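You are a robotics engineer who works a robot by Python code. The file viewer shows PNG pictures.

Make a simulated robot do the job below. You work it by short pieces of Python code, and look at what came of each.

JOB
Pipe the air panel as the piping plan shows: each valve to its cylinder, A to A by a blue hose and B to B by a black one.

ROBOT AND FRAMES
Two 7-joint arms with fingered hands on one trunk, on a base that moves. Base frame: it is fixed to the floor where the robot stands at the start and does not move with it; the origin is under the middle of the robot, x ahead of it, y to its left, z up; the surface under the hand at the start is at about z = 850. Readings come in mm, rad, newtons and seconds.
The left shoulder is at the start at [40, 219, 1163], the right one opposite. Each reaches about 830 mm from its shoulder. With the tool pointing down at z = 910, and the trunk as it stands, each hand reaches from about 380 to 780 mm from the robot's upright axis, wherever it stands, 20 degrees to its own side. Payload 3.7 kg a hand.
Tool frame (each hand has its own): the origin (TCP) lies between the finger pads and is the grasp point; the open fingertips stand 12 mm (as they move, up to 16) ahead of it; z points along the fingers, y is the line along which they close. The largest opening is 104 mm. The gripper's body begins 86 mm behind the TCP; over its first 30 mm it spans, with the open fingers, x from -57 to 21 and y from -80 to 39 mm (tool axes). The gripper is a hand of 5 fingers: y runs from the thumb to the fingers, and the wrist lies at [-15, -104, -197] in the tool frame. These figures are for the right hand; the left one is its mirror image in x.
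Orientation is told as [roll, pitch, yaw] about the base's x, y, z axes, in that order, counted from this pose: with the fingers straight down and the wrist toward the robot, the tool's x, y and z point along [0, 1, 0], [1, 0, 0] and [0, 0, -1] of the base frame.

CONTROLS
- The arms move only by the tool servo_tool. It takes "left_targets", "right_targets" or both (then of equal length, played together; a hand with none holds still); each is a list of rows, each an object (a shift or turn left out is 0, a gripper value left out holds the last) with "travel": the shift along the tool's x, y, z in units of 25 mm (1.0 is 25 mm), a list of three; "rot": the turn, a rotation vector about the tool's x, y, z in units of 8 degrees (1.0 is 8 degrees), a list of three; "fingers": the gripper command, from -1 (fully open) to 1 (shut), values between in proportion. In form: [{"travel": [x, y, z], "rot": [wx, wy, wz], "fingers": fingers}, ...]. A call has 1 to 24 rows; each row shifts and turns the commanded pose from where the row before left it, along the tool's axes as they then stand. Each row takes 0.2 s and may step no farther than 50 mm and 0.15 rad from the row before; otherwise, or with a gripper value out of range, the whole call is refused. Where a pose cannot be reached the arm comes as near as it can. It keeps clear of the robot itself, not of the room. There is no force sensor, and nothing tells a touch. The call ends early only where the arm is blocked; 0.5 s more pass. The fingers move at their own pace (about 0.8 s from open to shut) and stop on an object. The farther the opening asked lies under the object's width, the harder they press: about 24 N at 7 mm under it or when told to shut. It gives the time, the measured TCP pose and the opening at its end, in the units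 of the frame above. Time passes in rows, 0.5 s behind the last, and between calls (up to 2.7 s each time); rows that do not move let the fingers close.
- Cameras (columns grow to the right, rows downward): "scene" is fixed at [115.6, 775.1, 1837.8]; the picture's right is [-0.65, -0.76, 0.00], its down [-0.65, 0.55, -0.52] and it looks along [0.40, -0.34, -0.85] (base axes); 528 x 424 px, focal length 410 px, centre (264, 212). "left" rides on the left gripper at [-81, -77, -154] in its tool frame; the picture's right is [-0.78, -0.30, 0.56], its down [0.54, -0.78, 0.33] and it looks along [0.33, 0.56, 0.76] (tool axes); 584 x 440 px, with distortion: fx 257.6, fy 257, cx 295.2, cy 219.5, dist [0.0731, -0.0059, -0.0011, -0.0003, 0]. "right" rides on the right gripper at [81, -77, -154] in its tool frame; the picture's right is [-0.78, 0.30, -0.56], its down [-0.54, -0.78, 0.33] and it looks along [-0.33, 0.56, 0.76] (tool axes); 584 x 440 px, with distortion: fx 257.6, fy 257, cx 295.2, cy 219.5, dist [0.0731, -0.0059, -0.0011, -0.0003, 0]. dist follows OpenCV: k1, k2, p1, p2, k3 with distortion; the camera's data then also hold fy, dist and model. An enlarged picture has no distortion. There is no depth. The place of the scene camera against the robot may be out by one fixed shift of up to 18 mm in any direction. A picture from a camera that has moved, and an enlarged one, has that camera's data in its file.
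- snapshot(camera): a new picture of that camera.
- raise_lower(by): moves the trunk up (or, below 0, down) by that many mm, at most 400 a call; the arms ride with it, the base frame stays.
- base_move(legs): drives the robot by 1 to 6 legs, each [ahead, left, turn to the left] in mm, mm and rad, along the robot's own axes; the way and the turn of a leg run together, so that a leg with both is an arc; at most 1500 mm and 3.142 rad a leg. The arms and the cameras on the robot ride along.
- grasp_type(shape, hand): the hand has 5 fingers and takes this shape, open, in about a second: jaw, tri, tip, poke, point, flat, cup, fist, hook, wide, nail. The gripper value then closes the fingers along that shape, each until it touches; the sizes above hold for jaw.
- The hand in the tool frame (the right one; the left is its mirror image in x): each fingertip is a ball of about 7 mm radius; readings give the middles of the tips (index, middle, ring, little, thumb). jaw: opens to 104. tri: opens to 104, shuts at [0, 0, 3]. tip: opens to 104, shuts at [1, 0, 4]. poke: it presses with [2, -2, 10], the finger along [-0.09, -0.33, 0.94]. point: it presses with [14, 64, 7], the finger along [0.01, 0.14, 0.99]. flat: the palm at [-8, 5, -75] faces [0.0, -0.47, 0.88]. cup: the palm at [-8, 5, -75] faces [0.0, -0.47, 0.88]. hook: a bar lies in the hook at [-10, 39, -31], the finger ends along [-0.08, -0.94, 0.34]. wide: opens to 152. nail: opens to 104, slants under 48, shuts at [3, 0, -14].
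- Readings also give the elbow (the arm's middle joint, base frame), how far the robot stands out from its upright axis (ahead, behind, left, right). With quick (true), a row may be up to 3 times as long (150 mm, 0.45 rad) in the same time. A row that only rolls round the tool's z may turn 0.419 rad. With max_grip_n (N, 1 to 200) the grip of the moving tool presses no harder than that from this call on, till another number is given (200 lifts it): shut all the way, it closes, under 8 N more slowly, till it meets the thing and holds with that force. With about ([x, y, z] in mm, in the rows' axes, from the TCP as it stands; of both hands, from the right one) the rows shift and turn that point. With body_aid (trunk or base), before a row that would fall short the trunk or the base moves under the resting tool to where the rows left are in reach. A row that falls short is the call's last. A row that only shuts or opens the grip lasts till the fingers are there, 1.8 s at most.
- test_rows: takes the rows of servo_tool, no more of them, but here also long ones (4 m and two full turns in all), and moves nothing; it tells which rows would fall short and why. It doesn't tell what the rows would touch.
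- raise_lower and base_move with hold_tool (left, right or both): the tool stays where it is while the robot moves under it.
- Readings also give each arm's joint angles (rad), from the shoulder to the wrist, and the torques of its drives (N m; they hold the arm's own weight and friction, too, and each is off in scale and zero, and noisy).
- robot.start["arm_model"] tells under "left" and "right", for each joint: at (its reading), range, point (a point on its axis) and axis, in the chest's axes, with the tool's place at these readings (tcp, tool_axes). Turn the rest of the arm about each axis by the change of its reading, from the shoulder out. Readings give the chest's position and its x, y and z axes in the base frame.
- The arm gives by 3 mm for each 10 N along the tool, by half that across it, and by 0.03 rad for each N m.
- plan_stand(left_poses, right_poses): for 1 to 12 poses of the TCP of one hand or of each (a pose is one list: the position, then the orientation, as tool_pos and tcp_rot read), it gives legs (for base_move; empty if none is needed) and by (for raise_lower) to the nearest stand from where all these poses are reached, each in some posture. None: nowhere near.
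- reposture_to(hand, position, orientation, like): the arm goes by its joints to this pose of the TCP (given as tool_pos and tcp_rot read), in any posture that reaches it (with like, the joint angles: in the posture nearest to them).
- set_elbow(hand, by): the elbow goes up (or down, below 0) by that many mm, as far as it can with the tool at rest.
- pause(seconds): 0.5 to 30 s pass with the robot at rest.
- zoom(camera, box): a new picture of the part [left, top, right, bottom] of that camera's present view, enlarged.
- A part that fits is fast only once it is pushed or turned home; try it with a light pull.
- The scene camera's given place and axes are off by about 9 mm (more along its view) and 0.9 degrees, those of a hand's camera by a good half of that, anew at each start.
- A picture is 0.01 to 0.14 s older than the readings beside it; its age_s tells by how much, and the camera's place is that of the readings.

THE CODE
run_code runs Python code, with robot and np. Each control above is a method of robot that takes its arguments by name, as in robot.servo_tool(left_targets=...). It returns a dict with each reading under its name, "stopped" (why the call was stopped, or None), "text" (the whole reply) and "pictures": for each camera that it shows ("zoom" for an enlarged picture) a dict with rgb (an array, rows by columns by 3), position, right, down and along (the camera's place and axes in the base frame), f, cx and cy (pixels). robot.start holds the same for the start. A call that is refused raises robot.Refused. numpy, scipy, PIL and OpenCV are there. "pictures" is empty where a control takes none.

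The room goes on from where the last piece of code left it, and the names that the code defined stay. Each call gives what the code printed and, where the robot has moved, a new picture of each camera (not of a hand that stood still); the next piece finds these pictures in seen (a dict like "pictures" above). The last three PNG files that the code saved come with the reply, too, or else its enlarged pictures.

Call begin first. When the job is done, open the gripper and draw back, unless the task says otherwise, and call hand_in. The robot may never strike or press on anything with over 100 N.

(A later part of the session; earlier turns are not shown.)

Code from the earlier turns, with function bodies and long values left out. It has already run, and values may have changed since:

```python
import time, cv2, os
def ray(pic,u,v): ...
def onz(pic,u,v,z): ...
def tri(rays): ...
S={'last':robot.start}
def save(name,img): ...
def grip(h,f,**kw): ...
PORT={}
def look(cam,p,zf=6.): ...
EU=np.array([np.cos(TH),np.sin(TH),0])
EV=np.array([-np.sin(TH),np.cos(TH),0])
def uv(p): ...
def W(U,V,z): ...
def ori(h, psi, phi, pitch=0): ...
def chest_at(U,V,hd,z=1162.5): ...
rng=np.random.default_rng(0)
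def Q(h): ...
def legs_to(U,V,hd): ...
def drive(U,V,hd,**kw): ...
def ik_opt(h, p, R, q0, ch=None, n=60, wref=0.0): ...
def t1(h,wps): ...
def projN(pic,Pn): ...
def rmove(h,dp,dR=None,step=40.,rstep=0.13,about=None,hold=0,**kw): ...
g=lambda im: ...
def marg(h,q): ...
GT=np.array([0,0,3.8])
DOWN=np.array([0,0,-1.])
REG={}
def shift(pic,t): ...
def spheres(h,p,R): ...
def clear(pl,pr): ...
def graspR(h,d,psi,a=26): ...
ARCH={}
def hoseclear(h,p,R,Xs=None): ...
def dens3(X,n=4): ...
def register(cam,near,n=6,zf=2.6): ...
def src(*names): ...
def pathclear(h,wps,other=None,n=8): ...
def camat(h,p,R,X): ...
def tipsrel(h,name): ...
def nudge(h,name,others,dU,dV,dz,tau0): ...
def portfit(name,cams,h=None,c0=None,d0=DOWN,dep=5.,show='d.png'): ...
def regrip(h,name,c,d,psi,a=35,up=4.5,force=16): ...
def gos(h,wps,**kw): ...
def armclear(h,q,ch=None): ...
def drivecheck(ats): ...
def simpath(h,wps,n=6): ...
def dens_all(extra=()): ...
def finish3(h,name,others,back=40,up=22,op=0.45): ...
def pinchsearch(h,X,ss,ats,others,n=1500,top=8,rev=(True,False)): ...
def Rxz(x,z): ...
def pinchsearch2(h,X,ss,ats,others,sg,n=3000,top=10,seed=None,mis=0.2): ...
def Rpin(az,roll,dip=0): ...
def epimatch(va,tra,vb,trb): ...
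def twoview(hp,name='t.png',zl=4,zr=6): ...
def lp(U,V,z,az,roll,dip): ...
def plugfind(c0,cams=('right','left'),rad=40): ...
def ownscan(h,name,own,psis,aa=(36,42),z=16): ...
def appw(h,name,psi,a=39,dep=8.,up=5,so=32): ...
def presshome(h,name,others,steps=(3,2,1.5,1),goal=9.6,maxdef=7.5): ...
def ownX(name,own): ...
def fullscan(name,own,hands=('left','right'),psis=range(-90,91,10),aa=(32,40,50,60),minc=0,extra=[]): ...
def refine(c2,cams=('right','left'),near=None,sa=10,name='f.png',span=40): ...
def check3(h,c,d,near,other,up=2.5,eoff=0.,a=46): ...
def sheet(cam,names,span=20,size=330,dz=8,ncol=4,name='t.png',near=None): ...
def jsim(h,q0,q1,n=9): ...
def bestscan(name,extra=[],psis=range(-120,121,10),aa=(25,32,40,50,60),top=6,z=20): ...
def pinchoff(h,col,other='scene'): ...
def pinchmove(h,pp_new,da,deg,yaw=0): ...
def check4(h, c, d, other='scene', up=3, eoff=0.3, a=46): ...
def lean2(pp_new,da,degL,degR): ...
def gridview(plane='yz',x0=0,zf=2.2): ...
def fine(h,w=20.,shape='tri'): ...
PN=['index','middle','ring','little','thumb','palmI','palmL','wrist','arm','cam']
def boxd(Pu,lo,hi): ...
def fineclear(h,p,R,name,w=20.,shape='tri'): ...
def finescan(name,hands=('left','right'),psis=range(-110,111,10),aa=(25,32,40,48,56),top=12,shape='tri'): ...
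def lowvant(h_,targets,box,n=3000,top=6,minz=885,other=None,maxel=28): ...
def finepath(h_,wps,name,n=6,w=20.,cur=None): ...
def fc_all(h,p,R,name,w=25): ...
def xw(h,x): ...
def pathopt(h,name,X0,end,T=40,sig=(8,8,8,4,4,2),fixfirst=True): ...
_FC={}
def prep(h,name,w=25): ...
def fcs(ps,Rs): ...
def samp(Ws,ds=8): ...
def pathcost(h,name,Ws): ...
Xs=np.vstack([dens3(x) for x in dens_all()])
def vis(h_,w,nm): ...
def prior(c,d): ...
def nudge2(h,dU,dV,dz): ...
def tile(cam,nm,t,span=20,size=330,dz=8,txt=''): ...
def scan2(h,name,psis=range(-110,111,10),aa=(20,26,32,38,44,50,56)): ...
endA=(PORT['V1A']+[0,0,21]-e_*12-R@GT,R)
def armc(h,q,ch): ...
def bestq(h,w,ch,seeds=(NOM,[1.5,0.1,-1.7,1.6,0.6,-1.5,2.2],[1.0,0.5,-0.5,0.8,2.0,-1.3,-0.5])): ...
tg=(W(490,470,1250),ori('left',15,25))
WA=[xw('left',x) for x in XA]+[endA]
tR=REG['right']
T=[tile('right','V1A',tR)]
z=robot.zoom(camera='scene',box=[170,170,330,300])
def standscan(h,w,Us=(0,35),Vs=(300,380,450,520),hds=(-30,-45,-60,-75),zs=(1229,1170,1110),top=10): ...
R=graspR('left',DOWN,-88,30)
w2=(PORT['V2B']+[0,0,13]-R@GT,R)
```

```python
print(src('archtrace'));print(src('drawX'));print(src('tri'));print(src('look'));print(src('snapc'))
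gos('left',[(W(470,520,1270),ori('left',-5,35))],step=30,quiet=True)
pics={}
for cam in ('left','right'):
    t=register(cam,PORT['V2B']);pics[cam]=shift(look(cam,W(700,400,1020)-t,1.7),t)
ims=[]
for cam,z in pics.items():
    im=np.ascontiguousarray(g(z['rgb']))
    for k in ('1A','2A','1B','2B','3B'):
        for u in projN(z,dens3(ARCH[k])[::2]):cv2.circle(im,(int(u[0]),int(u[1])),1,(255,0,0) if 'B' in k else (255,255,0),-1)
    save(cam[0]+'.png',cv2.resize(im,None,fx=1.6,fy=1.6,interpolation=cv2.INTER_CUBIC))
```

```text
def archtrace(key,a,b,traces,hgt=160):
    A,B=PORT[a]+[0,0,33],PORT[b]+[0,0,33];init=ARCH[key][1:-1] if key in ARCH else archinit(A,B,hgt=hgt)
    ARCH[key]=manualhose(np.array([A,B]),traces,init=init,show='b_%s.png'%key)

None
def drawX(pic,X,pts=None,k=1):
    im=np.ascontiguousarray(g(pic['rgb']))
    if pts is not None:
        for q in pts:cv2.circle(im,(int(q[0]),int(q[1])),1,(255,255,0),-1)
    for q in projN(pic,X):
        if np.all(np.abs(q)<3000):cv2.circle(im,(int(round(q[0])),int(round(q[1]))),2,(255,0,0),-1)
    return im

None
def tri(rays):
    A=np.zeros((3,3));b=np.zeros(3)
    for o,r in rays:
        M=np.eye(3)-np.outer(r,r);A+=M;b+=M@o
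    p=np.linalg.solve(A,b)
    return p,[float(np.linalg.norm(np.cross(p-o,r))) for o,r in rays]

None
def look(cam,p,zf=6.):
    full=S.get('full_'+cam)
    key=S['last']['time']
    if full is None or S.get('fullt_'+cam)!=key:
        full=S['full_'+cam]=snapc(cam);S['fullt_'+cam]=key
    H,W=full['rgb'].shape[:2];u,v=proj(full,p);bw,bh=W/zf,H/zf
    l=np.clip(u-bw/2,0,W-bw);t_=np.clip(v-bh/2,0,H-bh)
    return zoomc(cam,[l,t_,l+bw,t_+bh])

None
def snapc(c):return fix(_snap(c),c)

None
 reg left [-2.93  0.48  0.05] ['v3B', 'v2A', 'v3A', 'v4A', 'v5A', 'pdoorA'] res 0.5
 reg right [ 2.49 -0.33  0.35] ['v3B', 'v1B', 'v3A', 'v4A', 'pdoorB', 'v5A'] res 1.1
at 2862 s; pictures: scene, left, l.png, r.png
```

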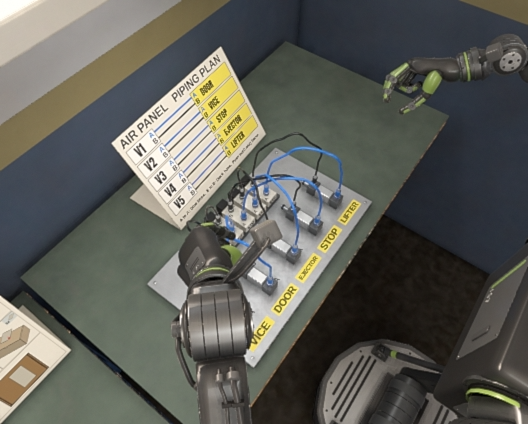

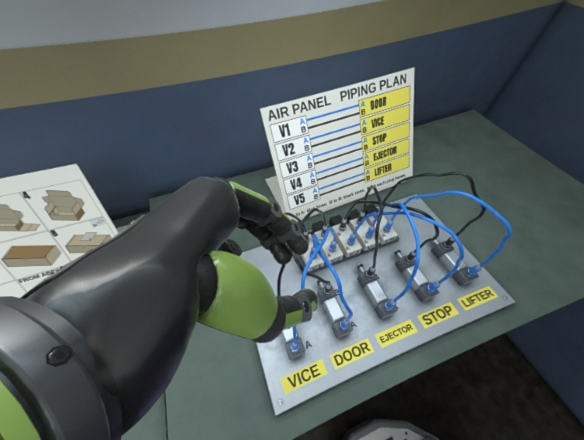

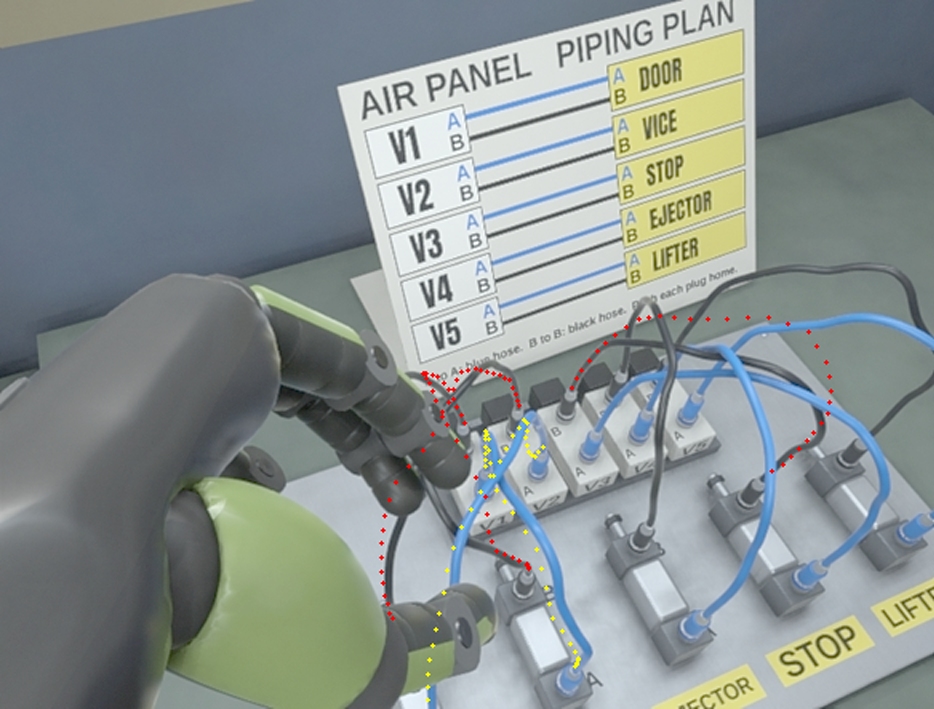

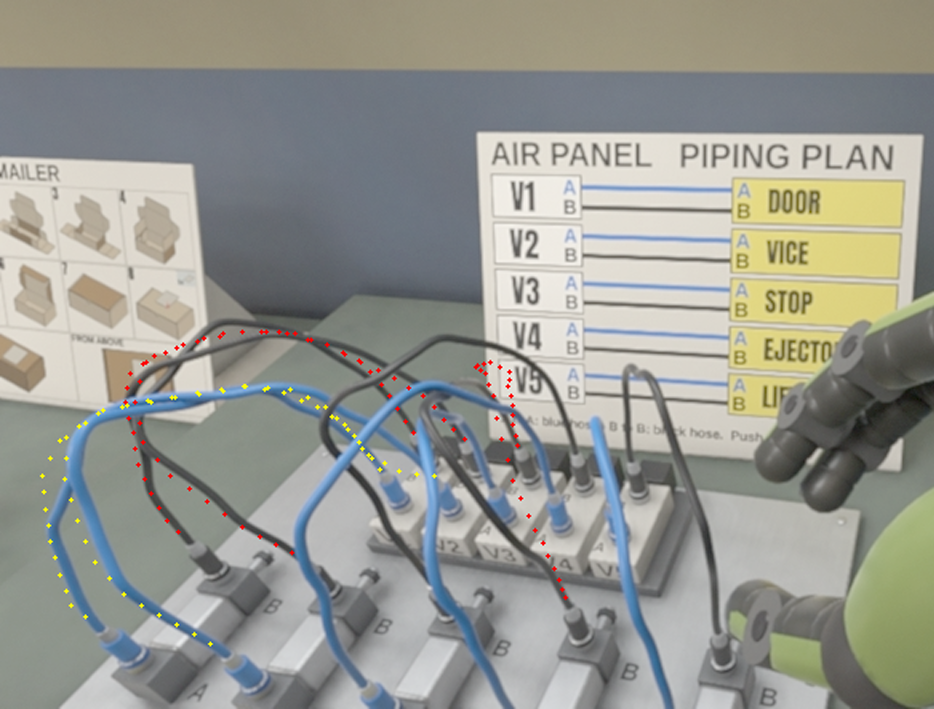

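```python
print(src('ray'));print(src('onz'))
tl,e=tri([ray(pics['left'],338/1.6,85/1.6),ray(pics['right'],477/1.6,132/1.6)]);print('top left',uv(tl).round(),e)
tr=onz(pics['right'],922/1.6,135/1.6,tl[2]);print('top right',uv(tr).round())
br,e=tri([ray(pics['left'],757/1.6,280/1.6),ray(pics['right'],902/1.6,470/1.6)]);print('bot right',uv(br).round(),e)
```

```text
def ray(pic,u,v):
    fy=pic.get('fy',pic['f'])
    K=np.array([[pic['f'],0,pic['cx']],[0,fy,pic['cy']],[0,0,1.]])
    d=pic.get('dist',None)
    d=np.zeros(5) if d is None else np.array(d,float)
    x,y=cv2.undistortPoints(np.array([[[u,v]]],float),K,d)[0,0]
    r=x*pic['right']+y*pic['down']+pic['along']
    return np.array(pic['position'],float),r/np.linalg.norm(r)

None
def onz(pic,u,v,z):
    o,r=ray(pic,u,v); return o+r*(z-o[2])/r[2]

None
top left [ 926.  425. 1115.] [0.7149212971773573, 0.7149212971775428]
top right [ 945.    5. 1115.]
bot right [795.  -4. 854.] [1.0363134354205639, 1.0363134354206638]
at 2862 s; pictures: none, as the robot has not moved
```

```python
B0=np.array([790,0,850.]);B1=np.array([924,0,1115.]);bt=(B1-B0)/np.linalg.norm(B1-B0);bl=np.linalg.norm(B1-B0)
def boardd(A,r):
    Au=np.c_[A@EU,A@EV,A[:,2]];s=np.clip((Au-B0)@bt,0,bl);P=B0+s[:,None]*bt;P[:,1]=np.clip(Au[:,1],-5,430);return np.linalg.norm(Au-P,axis=1)-r
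def boardclear(h,p,R):
    F_,ids=fine(h,25,'tri');a=boardd(p+F_[:,:3]@R.T,F_[:,3]);A,r=spheres(h,p,R);return int(a.min()),PN[ids[a.argmin()]],int(boardd(A,r).min())
prep('left','V2B',w=20)
for psi in (-40,-46,-52,-58,-64,-70,-76,-82,-88,-94):
    o=[]
    for a in (18,24,30,36):
        R=graspR('left',DOWN,psi,a);P=np.array([PORT['V2B']+[0,0,z_]-R@GT for z_ in (18,13)]);v=fcs(P,np.array([R,R])).min(0);fc=fineclear('left',P[1],R,'V2B')
        o.append('a%d: pl %d(%s %s) so %d ho %d(%s) b %d'%(a,v[0],fc[0][1][:3],fc[0][2],v[1],v[2],fc[2][2],boardclear('left',P[1],R)[0]))
    print(psi,' | '.join(o))
```

```text
120 584
-40 a18: pl 14(thu V1B) so 2 ho -20(1B) b 84 | a24: pl 10(thu V1B) so 2 ho -17(1B) b 79 | a30: pl 7(thu V1B) so 2 ho -13(1B) b 74 | a36: pl 3(thu V1B) so 2 ho -19(1B) b 66
-46 a18: pl 11(thu V1B) so 2 ho -15(1B) b 81 | a24: pl 7(thu V1B) so 2 ho -9(1B) b 76 | a30: pl 4(thu V1B) so 2 ho -12(1B) b 70 | a36: pl 0(thu V1B) so 2 ho -15(1B) b 61
-52 a18: pl 8(thu V1B) so 3 ho -7(1B) b 79 | a24: pl 5(thu V1B) so 3 ho -6(1B) b 74 | a30: pl 2(thu V1B) so 3 ho -11(1B) b 66 | a36: pl -1(thu V1B) so 2 ho -12(1B) b 57
-58 a18: pl 5(thu V1B) so 4 ho -1(1B) b 78 | a24: pl 3(thu V1B) so 4 ho -6(1B) b 72 | a30: pl 0(thu V1B) so 3 ho -9(1B) b 63 | a36: pl -1(thu V1B) so 2 ho -8(1B) b 54
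-64 a18: pl 3(thu V1B) so 5 ho -3(1B) b 77 | a24: pl 1(thu V1B) so 5 ho -6(1B) b 71 | a30: pl 0(thu V1B) so 3 ho -5(1B) b 61 | a36: pl -1(thu V1B) so 2 ho -3(1B) b 52
-70 a18: pl 2(thu V1B) so 6 ho -2(1B) b 77 | a24: pl 1(thu V1B) so 5 ho -2(1B) b 70 | a30: pl 0(thu V1B) so 4 ho 0(1B) b 60 | a36: pl 0(thu V1B) so 3 ho 0(1B) b 51
-76 a18: pl 2(thu V1B) so 8 ho 0(1B) b 78 | a24: pl 2(thu V1B) so 7 ho 1(1B) b 70 | a30: pl 2(thu V1B) so 5 ho 3(1B) b 60 | a36: pl 2(thu V1B) so 4 ho 4(1B) b 51
-82 a18: pl 4(thu V1B) so 9 ho 3(1B) b 79 | a24: pl 4(thu V1B) so 8 ho 5(1B) b 71 | a30: pl 4(thu V1B) so 7 ho 6(1B) b 61 | a36: pl 5(thu V1B) so 6 ho 7(1B) b 51
-88 a18: pl 6(thu V1B) so 11 ho 4(3B) b 81 | a24: pl 6(ind V3B) so 10 ho 5(3B) b 73 | a30: pl 6(ind V3B) so 9 ho 7(3B) b 63 | a36: pl 7(ind V3B) so 8 ho 8(3B) b 45
-94 a18: pl 3(mid V3B) so 11 ho 4(3B) b 84 | a24: pl 4(mid V3B) so 11 ho 4(3B) b 72 | a30: pl 4(mid V3B) so 10 ho 5(3B) b 52 | a36: pl 5(mid V3B) so 9 ho 6(3B) b 31
at 2862 s; pictures: none, as the robot has not moved
```

```python
_fcs0=fcs
def fcs(ps,Rs):
    v=_fcs0(ps,Rs);F_=_FC['F'];A=(ps[:,None]+np.einsum('nij,kj->nki',Rs,F_[:,:3]));n,k=A.shape[:2]
    v[:,1]=np.minimum(v[:,1],boardd(A.reshape(-1,3),np.tile(F_[:,3],n)).reshape(n,k).min(1)-25);return v
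def standoff(h,name,psi,a,so=14,dz=22):
    R=graspR(h,DOWN,psi,a);sg=1 if h=='right' else -1;e_=R@np.array([sg*np.cos(np.radians(a)),0,np.sin(np.radians(a))]);return (PORT[name]+[0,0,dz]-e_*so-R@GT,R)
prep('left','V2B',w=24)
end2=standoff('left','V2B',-87,28,14,25);print(uv(end2[0]),fcs(end2[0][None],end2[1][None]))
X2=pathopt('left','V2B',[(730,440,1200,-70,25,0),(740,385,1080,-80,25,0),(730,365,990,-86,26,0),(712,360,955,-87,27,0)],end2,T=60,sig=(5,5,5,2,2,1.5))
W2=[xw('left',x) for x in X2]+[end2];finepath('left',W2[1:],'V2B',w=24,cur=W2[0]);print([boardclear('left',*w) for w in W2])
for at in ((25,500,-60),(30,520,-60),(30,520,-68),(35,560,-68),(35,560,-60)):
    for z in (1229,1180):
        o=[]
        for w in W2:
            b=bestq('left',w,chest_at(*at,z));o.append((int(b[1]),round(float(b[2]),2)) if b else None)
        print(at,z,o)
print(S['last']['stands out'])
```

```text
120 584
[701.26 358.37 939.37] [[12.97  8.26 14.53  5.98 10.34]]
2099 cost 27 min plug/solid/hose/own/ownhose [13.   8.3 14.5  6.   9.6]
[[730, 440, 1200, -70, 25, 0], [718, 403, 1084, -79, 27, 0], [712, 381, 1014, -81, 27, 0], [706, 362, 951, -86, 28, -1]]
   [718, 403, 1084] ((99, '', ''), (152.1, 'middle'), (44, 'thumb', '1B'))
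   [712, 381, 1014] ((61.9, 'thumb', 'V1B'), (82.0, 'middle'), (18, 'thumb', '1B'))
   [706, 362, 951] ((18.6, 'thumb', 'V1B'), (19.5, 'middle'), (16, 'thumb', '1B'))
   [701, 358, 939] ((13.0, 'index', 'V3B'), (8.3, 'middle'), (14, 'index', '3B'))
[(161, 'little', 157), (109, 'little', 105), (82, 'little', 79), (60, 'little', 55), (59, 'little', 54)]
(25, 500, -60) 1229 [(194, 0.4), (127, 0.42), (89, 0.54), (45, 0.57), (45, 0.39)]
(25, 500, -60) 1180 [(116, 0.05), (124, 0.41), (72, 0.45), (46, 0.48), (40, 0.42)]
(30, 520, -60) 1229 [(196, 0.4), (132, 0.44), (94, 0.57), (45, 0.56), (46, 0.53)]
(30, 520, -60) 1180 [(120, 0.07), (124, 0.41), (78, 0.47), (46, 0.56), (46, 0.43)]
(30, 520, -68) 1229 [(195, 0.43), (152, 0.56), (111, 0.45), (62, 0.46), (52, 0.48)]
(30, 520, -68) 1180 [(110, 0.05), (121, 0.41), (95, 0.57), (55, 0.53), (47, 0.53)]
(35, 560, -68) 1229 [(189, 0.38), (154, 0.57), (113, 0.58), (64, 0.59), (53, 0.6)]
(35, 560, -68) 1180 [(113, 0.05), (126, 0.41), (98, 0.59), (59, 0.61), (50, 0.61)]
(35, 560, -60) 1229 [(205, 0.42), (138, 0.48), (98, 0.59), (49, 0.57), (46, 0.54)]
(35, 560, -60) 1180 [(192, 0.41), (125, 0.41), (85, 0.5), (45, 0.53), (46, 0.6)]
[533.0, 291.0, 565.0, 599.0]
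at 2862 s; pictures: none, as the robot has not moved
```

```python
wr=[xw('right',(440,60,1270,0,45,0))];gos('right',wr,step=30,quiet=True)
drivecheck([(-1+29*t,337+183*t,-60*t) for t in (0,0.25,0.5,0.75,1)])
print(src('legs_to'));print(legs_to(28,520,-60))
```

```text
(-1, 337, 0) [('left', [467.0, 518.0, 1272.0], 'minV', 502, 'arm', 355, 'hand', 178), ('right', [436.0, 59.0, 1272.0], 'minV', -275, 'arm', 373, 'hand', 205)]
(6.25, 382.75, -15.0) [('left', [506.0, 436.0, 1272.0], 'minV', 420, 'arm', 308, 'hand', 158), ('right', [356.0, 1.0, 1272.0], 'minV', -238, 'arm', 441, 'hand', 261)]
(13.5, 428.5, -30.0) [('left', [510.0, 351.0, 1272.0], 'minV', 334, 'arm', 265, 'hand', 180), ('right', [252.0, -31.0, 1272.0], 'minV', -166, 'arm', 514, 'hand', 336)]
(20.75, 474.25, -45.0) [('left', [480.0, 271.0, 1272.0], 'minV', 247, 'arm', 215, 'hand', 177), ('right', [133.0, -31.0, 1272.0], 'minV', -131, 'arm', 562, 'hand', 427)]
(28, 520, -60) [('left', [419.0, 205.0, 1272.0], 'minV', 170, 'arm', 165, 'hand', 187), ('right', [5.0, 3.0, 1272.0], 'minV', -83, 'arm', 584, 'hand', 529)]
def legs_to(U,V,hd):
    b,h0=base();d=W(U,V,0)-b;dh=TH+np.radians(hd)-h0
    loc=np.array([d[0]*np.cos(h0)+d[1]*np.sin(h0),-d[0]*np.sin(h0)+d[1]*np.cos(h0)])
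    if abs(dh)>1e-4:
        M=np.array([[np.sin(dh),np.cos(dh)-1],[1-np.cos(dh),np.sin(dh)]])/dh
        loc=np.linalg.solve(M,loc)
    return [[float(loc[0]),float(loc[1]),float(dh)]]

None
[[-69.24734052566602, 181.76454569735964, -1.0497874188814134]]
at 2864 s; pictures: scene, right
```

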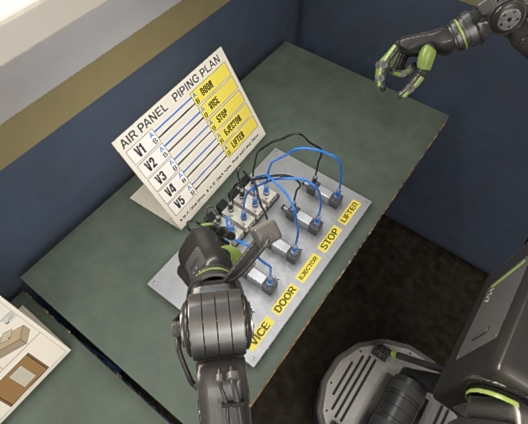

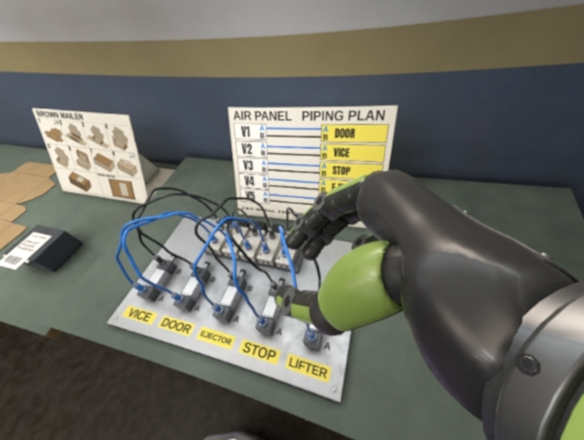

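```python
drive(28,520,-60)
print(t1('left',[xw('left',(600,400,1260,-65,30,0))]+W2[:2]),simpath('left',[xw('left',(600,400,1260,-65,30,0))]+W2))
def vantsearch(nm,wl,box,n=4000,top=6,h_='right'):
    AL,rL=spheres('left',*wl);out=[]
    for i in range(n):
        x=rng.uniform(*box);w=xw(h_,x);u,o,D=camat(h_,*w,PORT[nm])
        if not(45<u[0]<262 and 45<u[1]<395):continue
        cam=W(*o);oc=[]
        for dz,st in((1,22),(14,32)):
            P=PORT[nm]+[0,0,dz];D=np.linalg.norm(P-cam);t_=(P-cam)/D;rel_=Xs-cam;al=rel_@t_;m=(al>20)&(al<D-st);oc.append(np.linalg.norm(rel_[m]-al[m,None]*t_,axis=1).min())
        PP=np.array([v+[0,0,z_] for k,v in PORT.items() if k!=nm for z_ in(5,15,25)]);P=PORT[nm];D=np.linalg.norm(P-cam);t_=(P-cam)/D;rel_=PP-cam;al=rel_@t_;m=al<D;oc.append(np.linalg.norm(rel_[m]-al[m,None]*t_,axis=1).min()-4)
        if hoseclear(h_,*w).min()<35 or clear(wl,w)[0]<70:continue
        A,r=spheres(h_,*w)
        if ((A[:,2]-r)[(A@EU+r)>345]).min(initial=1e9)<900:continue
        v=o-uv(PORT[nm]);el=np.degrees(np.arctan2(v[2],np.hypot(v[0],v[1])))
        out.append((min(min(oc),14)-D/100-max(el-20,0)/6,x,int(min(oc)),int(D),int(el),np.round(o)))
    out.sort(key=lambda t:-t[0]);res=[]
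    for t in out[:80]:
        w=xw(h_,t[1]);q,ok=ik_opt(h_,*w,Q(h_),n=30)
        if ok and marg(h_,q)>0.25 and q[5]<-0.35 and min(armclear(h_,q)[0])>40:
            print(t[1].round().tolist(),t[2:],'marg %.2f'%marg(h_,q),q.round(1),armclear(h_,q));res.append(w)
            if len(res)>=top:break
    return res
VR=vantsearch('V2B',end2,([250,100,960,-40,30,-25],[480,450,1230,20,70,10]),n=6000)
```

```text
base [ 23.35 518.46] -59.8 None
every row is in reach [(0.46, 171, 528, [520, 732, 1246]), (0.34, 185, 676, [539, 682, 1256]), (0.38, 149, 757, [544, 667, 1230]), (0.51, 106, 752, [547, 649, 1210]), (0.43, 58, 752, [549, 606, 1181]), (0.43, 48, 756, [548, 599, 1176])]
[391.0, 123.0, 966.0, -8.0, 33.0, -25.0] (16, 526, 19, array([ 248.,  126., 1091.])) marg 0.64 [ 1.   0.2 -1.1  1.2  1.8 -0.7 -0.5] ([478, 227], [-62, 119, 1059])
[381.0, 126.0, 961.0, -5.0, 31.0, -22.0] (16, 530, 20, array([ 244.,  127., 1093.])) marg 0.65 [ 1.   0.2 -1.1  1.2  1.8 -0.8 -0.4] ([481, 230], [-65, 114, 1065])
[383.0, 157.0, 965.0, -17.0, 63.0, -5.0] (14, 531, 20, array([ 268.,   88., 1100.])) marg 0.56 [ 0.9  0.2 -1.   1.   2.  -0.9 -0.1] ([460, 217], [-45, 134, 1046])
[385.0, 130.0, 963.0, -7.0, 51.0, -25.0] (15, 549, 17, array([ 241.,   80., 1077.])) marg 0.49 [ 0.9  0.1 -0.9  0.8  2.1 -1.1 -0.7] ([440, 225], [-24, 140, 1052])
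[388.0, 127.0, 964.0, -25.0, 39.0, -16.0] (15, 510, 22, array([ 265.,  145., 1107.])) marg 0.73 [ 1.   0.3 -1.2  1.4  1.5 -0.6  0.2] ([502, 232], [-85, 105, 1071])
[368.0, 122.0, 968.0, -34.0, 61.0, -10.0] (17, 554, 19, array([ 231.,  101., 1098.])) marg 0.75 [ 0.8  0.3 -1.   1.4  1.8 -0.6  0.1] ([522, 262], [-109, 130, 1030])
at 2867 s; pictures: scene, right, left
```

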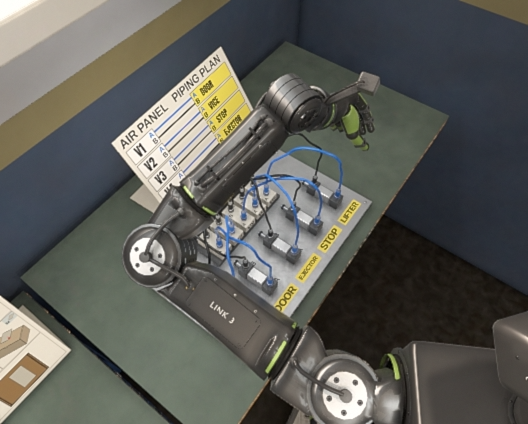

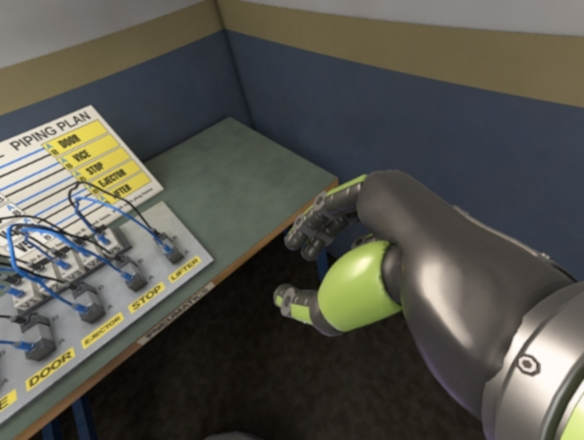

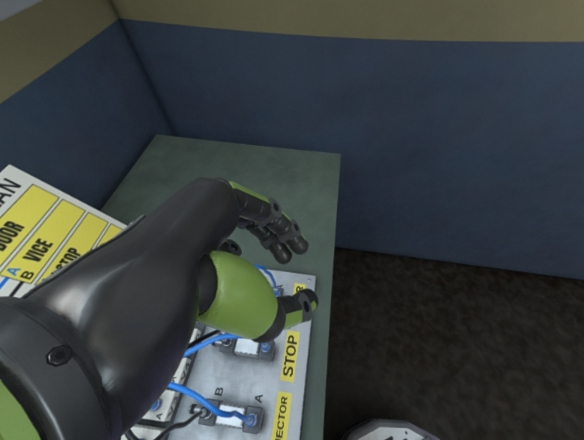

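```python
wr=[xw('right',(230,60,1130,-30,42,-8)),xw('right',(340,115,1010,-15,36,-18)),xw('right',(385,125,966,-10,34,-22))]
print(t1('right',wr),simpath('right',wr),pathclear('right',wr));gos('right',wr,step=30,quiet=True);print(Q('right').round(2))
wl=[xw('left',(600,400,1260,-65,30,0))]+W2[:1];gos('left',wl,step=30,quiet=True);print(Q('left').round(2),armclear('left',Q('left')))
sheet('right',['V2B','V1B','V1A','V2A'])
```

```text
every row is in reach [(0.6, 440, 388, [-225, 69, 1188]), (0.79, 286, 356, [-123, 80, 1110]), (0.69, 231, 357, [-73, 104, 1077])] [(243, 262), (209, 118), (210, 64)]
[ 1.02  0.31 -1.18  1.28  1.87 -0.65 -0.35]
[ 1.74  1.4  -1.19  0.94  1.96 -1.66 -0.35] ([185, 202], [542, 687, 1253])
at 2875 s; pictures: scene, right, left, t.png
```

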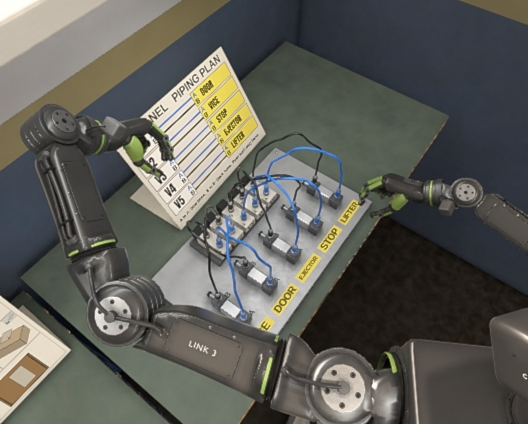

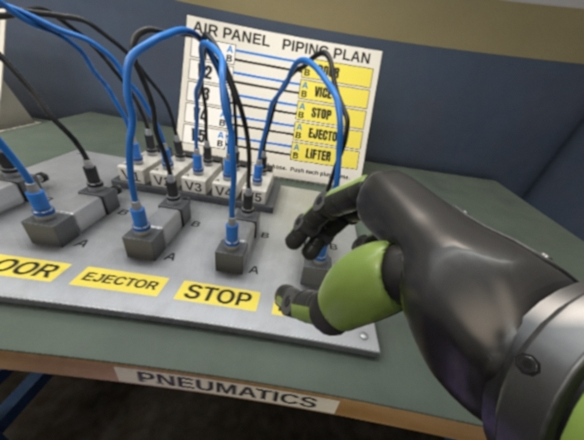

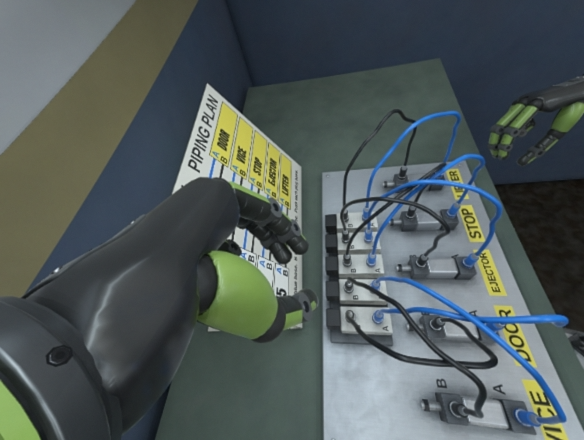

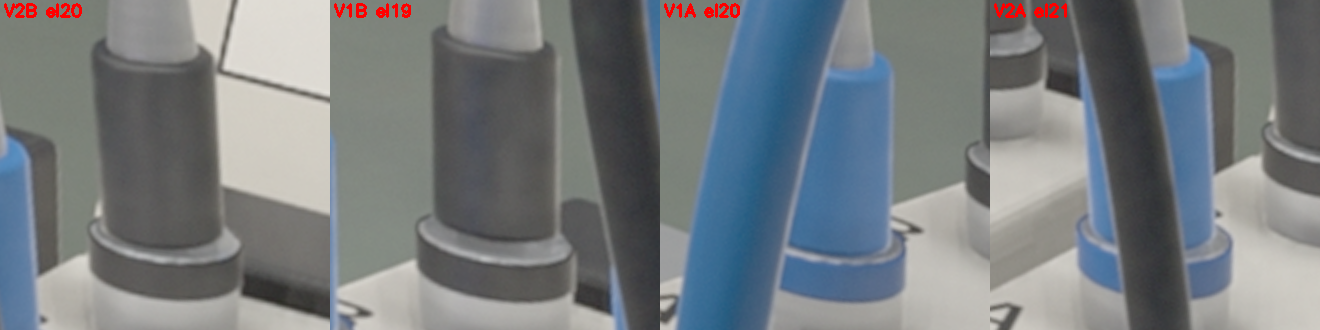

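```python
t=register('left',PORT['V2B']);print(uv(t),uv(REG['right']))
gos('left',[(W2[1][0]-t,W2[1][1]),(W2[2][0]-t,W2[2][1])],step=14,rstep=0.05);t=register('left',PORT['V2B']);print(uv(t),armclear('left',Q('left')))
r=robot.snapshot(camera='right');save('r.png',r['pictures']['right']['rgb'])
```

```text
reg left [-0.93 -1.3   0.49] ['v2B', 'v3B', 'v3A', 'v1A', 'v5B'] res 0.4
[-1.21 -1.05  0.49] [-1.03 -0.39 -0.01]
left at [ 605.5  538.5 1011.3] err [ 0.19 -1.71  1.85] [ 0.07 -0.23 -0.02] w 23.7
 reg left [-1.55  0.8  -0.44] ['v2B', 'v2A', 'v3A', 'v1A'] res 0.4
[-1.33  1.14 -0.44] ([141, 110], [549, 657, 1209])
at 2879 s; pictures: scene, left, r.png
```

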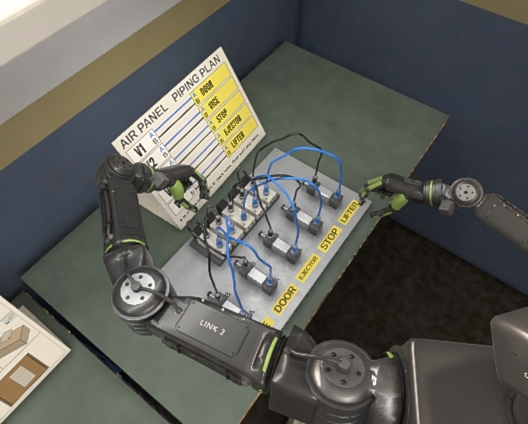

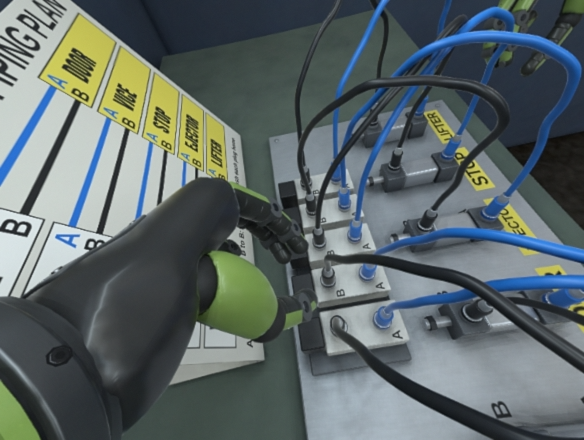

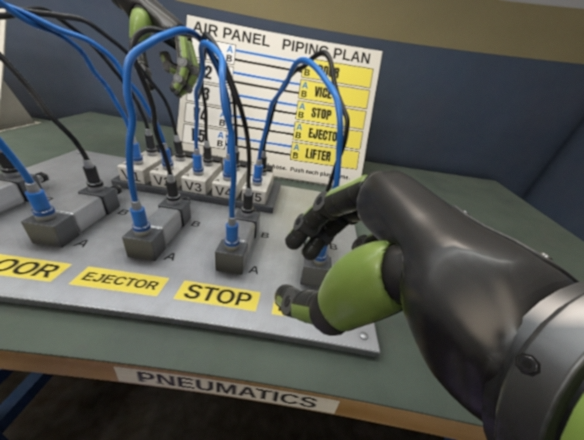

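```python
grip('left',0.55,max_grip_n=10)
gos('left',[(W2[3][0]-t,W2[3][1]),(W2[4][0]-t,W2[4][1])],step=8,rstep=0.04);print(armclear('left',Q('left')))
c,d=portfit('V2B',['left','right'],'left',dep=9);print(uv(REG['left']),uv(c-PORT['V2B']))
r=robot.snapshot(camera='right');save('r.png',r['pictures']['right']['rgb'])
```

```text
left at [601.6 509.8 939.6] err [-0.69  0.25  0.2 ] [-0.04  0.15 -0.23] w 21.9
([79, 50], [550, 607, 1171])
V2B depth 9.3 tilt [ 0.7 -3.2] [0.44, 0.35]
[-0.46  0.93  0.04] [-0.18  0.67 11.14]
at 2883 s; pictures: scene, left, d.png, r.png
```

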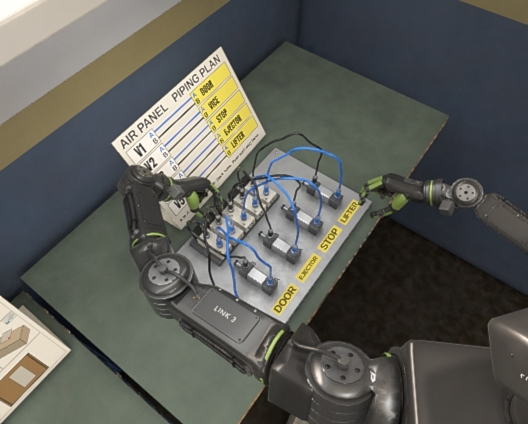

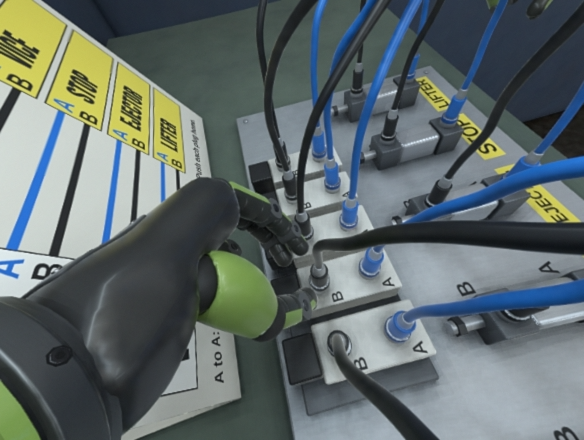

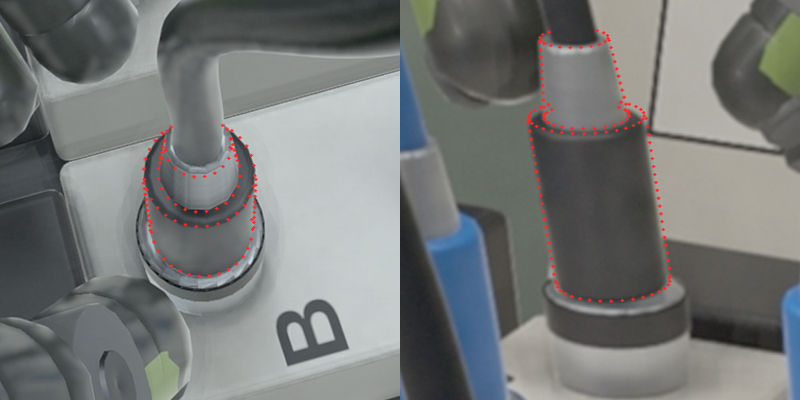

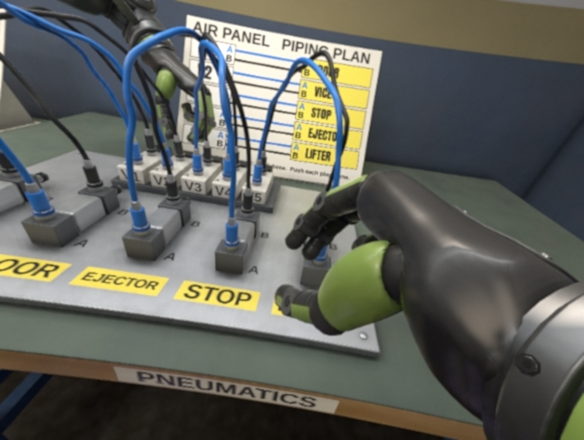

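```python
regrip('left','V2B',c,d,-87,30,up=5,force=17)
presshome('left','V2B',['right'],steps=(3,2.5,2,1.3),goal=10.1,maxdef=8)
sheet('right',['V2B','V1B','V3B','V2A'])
```

```text
off [-0.5  0.2  0.3]
index [-6.1 -8.5 19.9] r 10.5
middle [  8.5 -10.3  10.6] r 13.3
ring [55.8  8.  62.8] r 56.4
little [68.2  9.9 62.2] r 68.9
thumb [ 0.6 11.  18.8] r 11.1
(0.3, -1.0, 3) defl 3.2 depth 9.3 tilt [-3.5  1.1] a 26 c [2.8 0.6 7.7] [0.38, 0.25] 5.6 F [  6.  -6. -10.]
(-1.1, 0.4, 2.5) defl 4.7 depth 9.6 tilt [-1.4  2.6] a 28 c [2.8 0.2 7.1] [0.39, 0.25] 5.7 F [  2.  -3. -10.]
(-0.4, 0.8, 2) defl 6.2 depth 10.9 tilt [-0.5  2.8] a 29 c [3.1 0.6 7.9] [0.39, 0.24] 6.1 F [  3.  -3. -14.]
at 2890 s; pictures: scene, left, m.png, t.png
```

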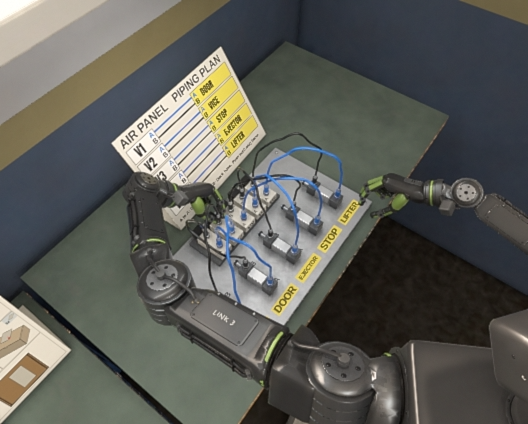

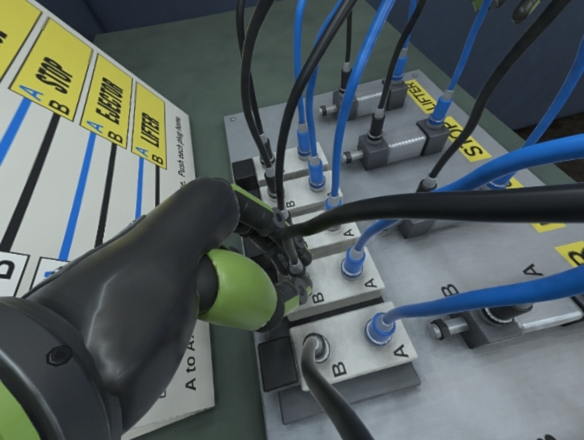

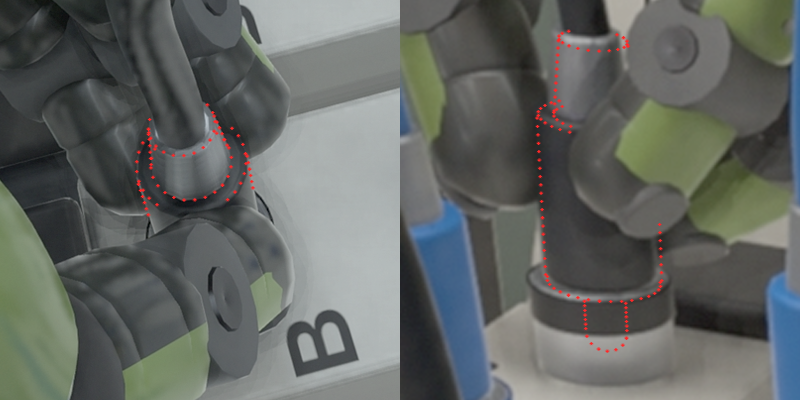

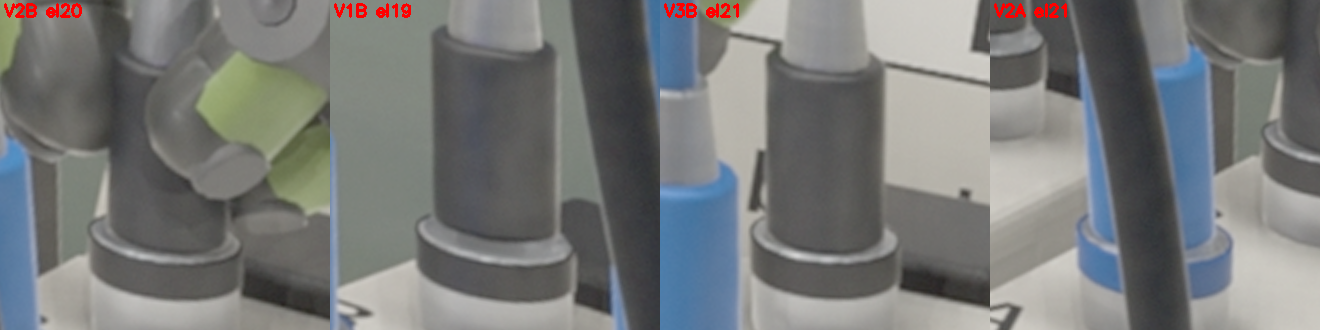

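```python
tR=REG['right'];T=[tile('right','V2B',tR,txt='6.2')]
for st in ((-0.2,0.8,1.2),(0,0.3,1.0)):
    nudge2('left',*st);T.append(tile('right','V2B',tR,txt='%.1f'%S['defl']))
nudge2('left',0.8,-0.8,-5)
rmove('left',[0,0,max(0,S['defl']-4)],step=4);grip('left',0.55,max_grip_n=10)
t=REG['left'];gos('left',[(w[0]-t,w[1]) for w in (W2[4],W2[3],W2[2])],step=8,rstep=0.04)
T.append(tile('right','V2B',tR,txt='free'));save('t.png',np.hstack(T))
prep('left','V1B',w=24)
for psi in (-50,-58,-66,-74,-82):
    print(psi,[(a,fcs(np.array([PORT['V1B']+[0,0,z_]-graspR('left',DOWN,psi,a)@GT for z_ in (18,13)]),np.array([graspR('left',DOWN,psi,a)]*2)).min(0)[:3].round().astype(int).tolist()) for a in (26,30,34,38)])
```

```text
(-0.2, 0.8, 1.2) defl 7.5 6.1 F [ -2.   0. -11.]
(0, 0.3, 1.0) defl 8.3 6.3 F [  4.  -4. -17.]
(0.8, -0.8, -5) defl 3.6 6.4 F [ 5. -4. -9.]
left at [ 604.8  534.9 1012.4] err [-0.45  0.79  1.08] [ 0.46 -0.13  0.21] w 22.1
120 584
-50 [(26, [16, 2, 5]), (30, [16, 2, 14]), (34, [17, 2, 21]), (38, [17, 2, 22])]
-58 [(26, [12, 3, 13]), (30, [13, 3, 16]), (34, [14, 3, 17]), (38, [15, 2, 18])]
-66 [(26, [10, 5, 12]), (30, [10, 4, 13]), (34, [11, 3, 14]), (38, [12, 2, 15])]
-74 [(26, [8, 6, 8]), (30, [8, 5, 10]), (34, [9, 4, 11]), (38, [9, 3, 12])]
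-82 [(26, [6, 8, 4]), (30, [6, 7, 6]), (34, [7, 6, 7]), (38, [8, 5, 8])]
at 2897 s; pictures: scene, left, t.png
```

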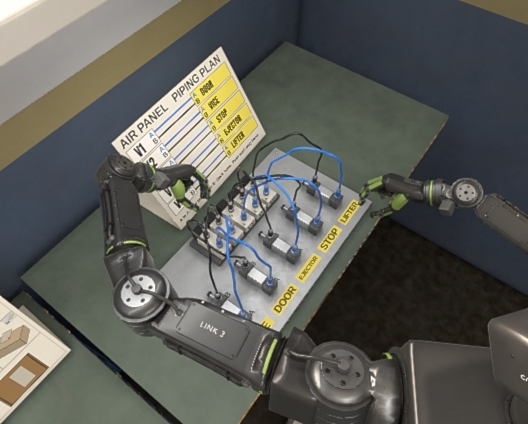

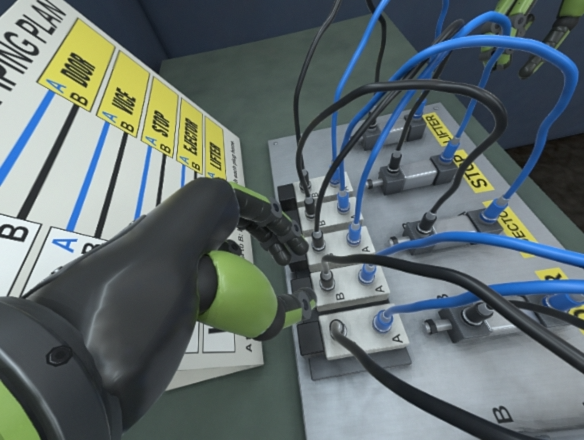

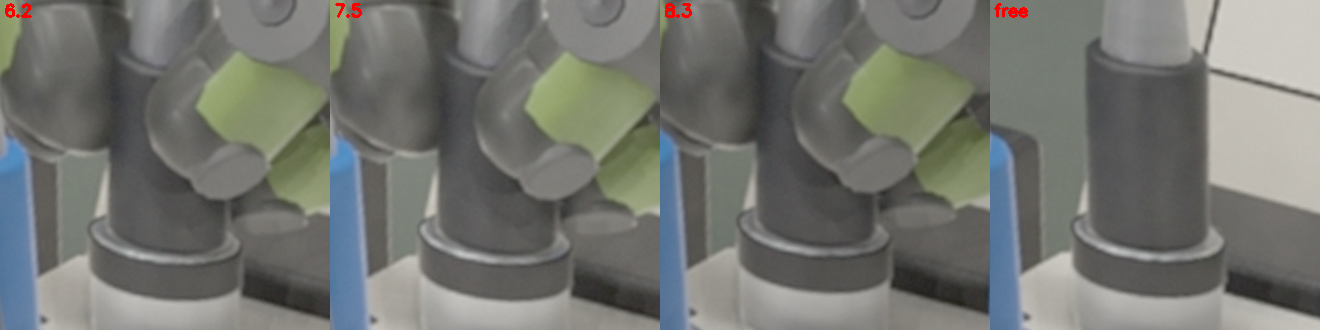

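```python
end1=standoff('left','V1B',-72,30,14,25);print(uv(end1[0]),fcs(end1[0][None],end1[1][None]))
X1=pathopt('left','V1B',[tuple(X2[2]),(722,410,1010,-78,28,0),(712,418,975,-74,29,0),(704,414,950,-72,30,0)],end1,T=25,sig=(5,5,5,2,2,1.5))
W1=[xw('left',x) for x in X1]+[end1];print(t1('left',W1[1:]),simpath('left',W1[1:]));finepath('left',W1[1:],'V1B',w=24)
t=REG['left'];gos('left',[(w[0]-t,w[1]) for w in W1[1:]],step=8,rstep=0.04)
c,d=portfit('V1B',['left','right'],'left',dep=8.5);print(uv(REG['left']),uv(c-PORT['V1B']))
```

```text
[700.63 412.58 939.22] [[20.39  7.28 20.75  6.04 10.33]]
1422 cost 11 min plug/solid/hose/own/ownhose [19.   7.3 14.8  6.   4.9]
[[712, 381, 1014, -81, 27, 0], [712, 398, 980, -78, 28, 0], [708, 404, 967, -76, 29, 0], [700, 411, 941, -72, 30, 0]]
every row is in reach [(0.47, 103, 537, [545, 671, 1196]), (0.42, 100, 549, [543, 681, 1196]), (0.32, 92, 552, [538, 694, 1195]), (0.32, 92, 554, [538, 694, 1195])]
   [712, 398, 980] ((37.2, 'index', 'V2B'), (48.2, 'middle'), (14, 'index', '2B'))
   [708, 404, 967] ((28.3, 'index', 'V2B'), (35.2, 'middle'), (16, 'index', '2B'))
   [700, 411, 941] ((19.0, 'index', 'V2B'), (8.9, 'middle'), (17, 'index', '2B'))
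   [701, 413, 939] ((19.2, 'index', 'V2B'), (7.3, 'middle'), (18, 'index', '2B'))
left at [585.2 565.5 940.9] err [ 0.6  -1.85 -1.85] [-0.36  0.16  0.16] w 22.1
V1B depth 8.7 tilt [-3.7 -2.3] [0.46, 0.31]
[1.02 0.41 0.12] [ 1.17  0.75 11.78]
at 2899 s; pictures: scene, left, d.png
```

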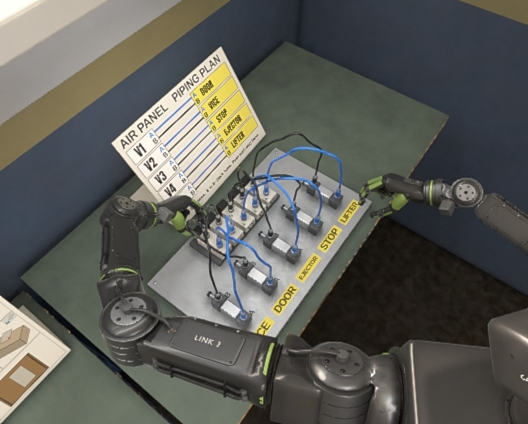

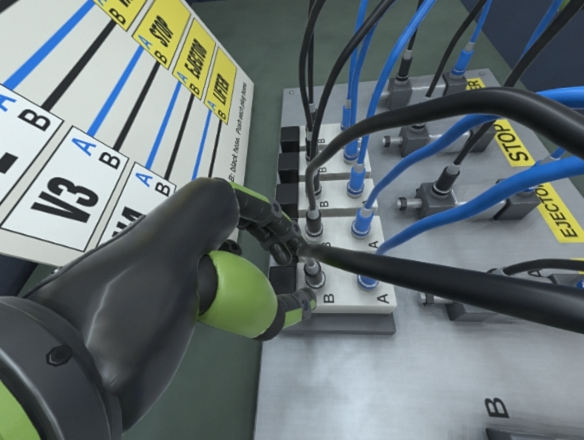

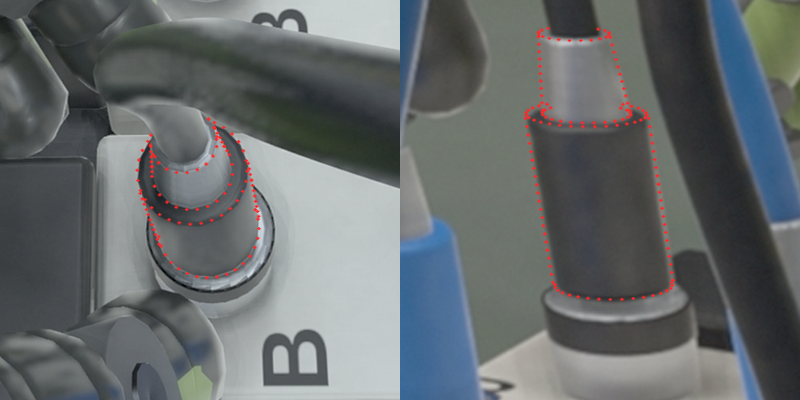

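```python
regrip('left','V1B',c,d,-74,30,up=5.5,force=17)
presshome('left','V1B',['right'],steps=(3,2.5,2,1.3),goal=10.3,maxdef=8)
sheet('right',['V2B','V1B','V3B','V1A']);tipsrel('left','V1B')
```

```text
off [ 0.8 -0.2  0.3]
index [-3.3 -9.9 20.9] r 10.4
middle [10.8 -8.3 12.1] r 13.6
ring [52.4 20.6 64. ] r 56.3
little [65.  26.6 62.9] r 70.2
thumb [-1.2 10.7 17.6] r 10.8
(-1.1, -0.7, 3) defl 4.3 depth 8.8 tilt [-5.   2.2] a 26 c [2.5 1.  7.4] [0.36, 0.27] 5.3 F [ 1. -4. -6.]
(-1.4, 0.7, 2.5) defl 6.4 depth 8.7 tilt [-4.7  2.4] a 26 c [2.2 1.3 6.7] [0.34, 0.27] 5.3 F [ -0.  -1. -11.]
(-1.4, 0.8, 2) defl 5.8 depth 8.9 tilt [-4.   2.8] a 27 c [2.2 1.4 6.5] [0.32, 0.26] 5.3 F [-5.  1. -9.]
(-1.3, 0.9, 1.3) defl 7.1 depth 11.2 tilt [-0.4  1.8] a 30 c [3.6 1.9 7.4] [0.37, 0.23] 5.5 F [ -4.   2. -11.]
index [ -5.8 -10.9  18.9] r 12.3
middle [ 8.7 -7.6 10. ] r 11.5
ring [51.3 23.2 61.3] r 56.3
little [63.1 26.5 59.8] r 68.5
thumb [-3.9  9.7 14.7] r 10.5
at 2906 s; pictures: scene, left, m.png, t.png
```

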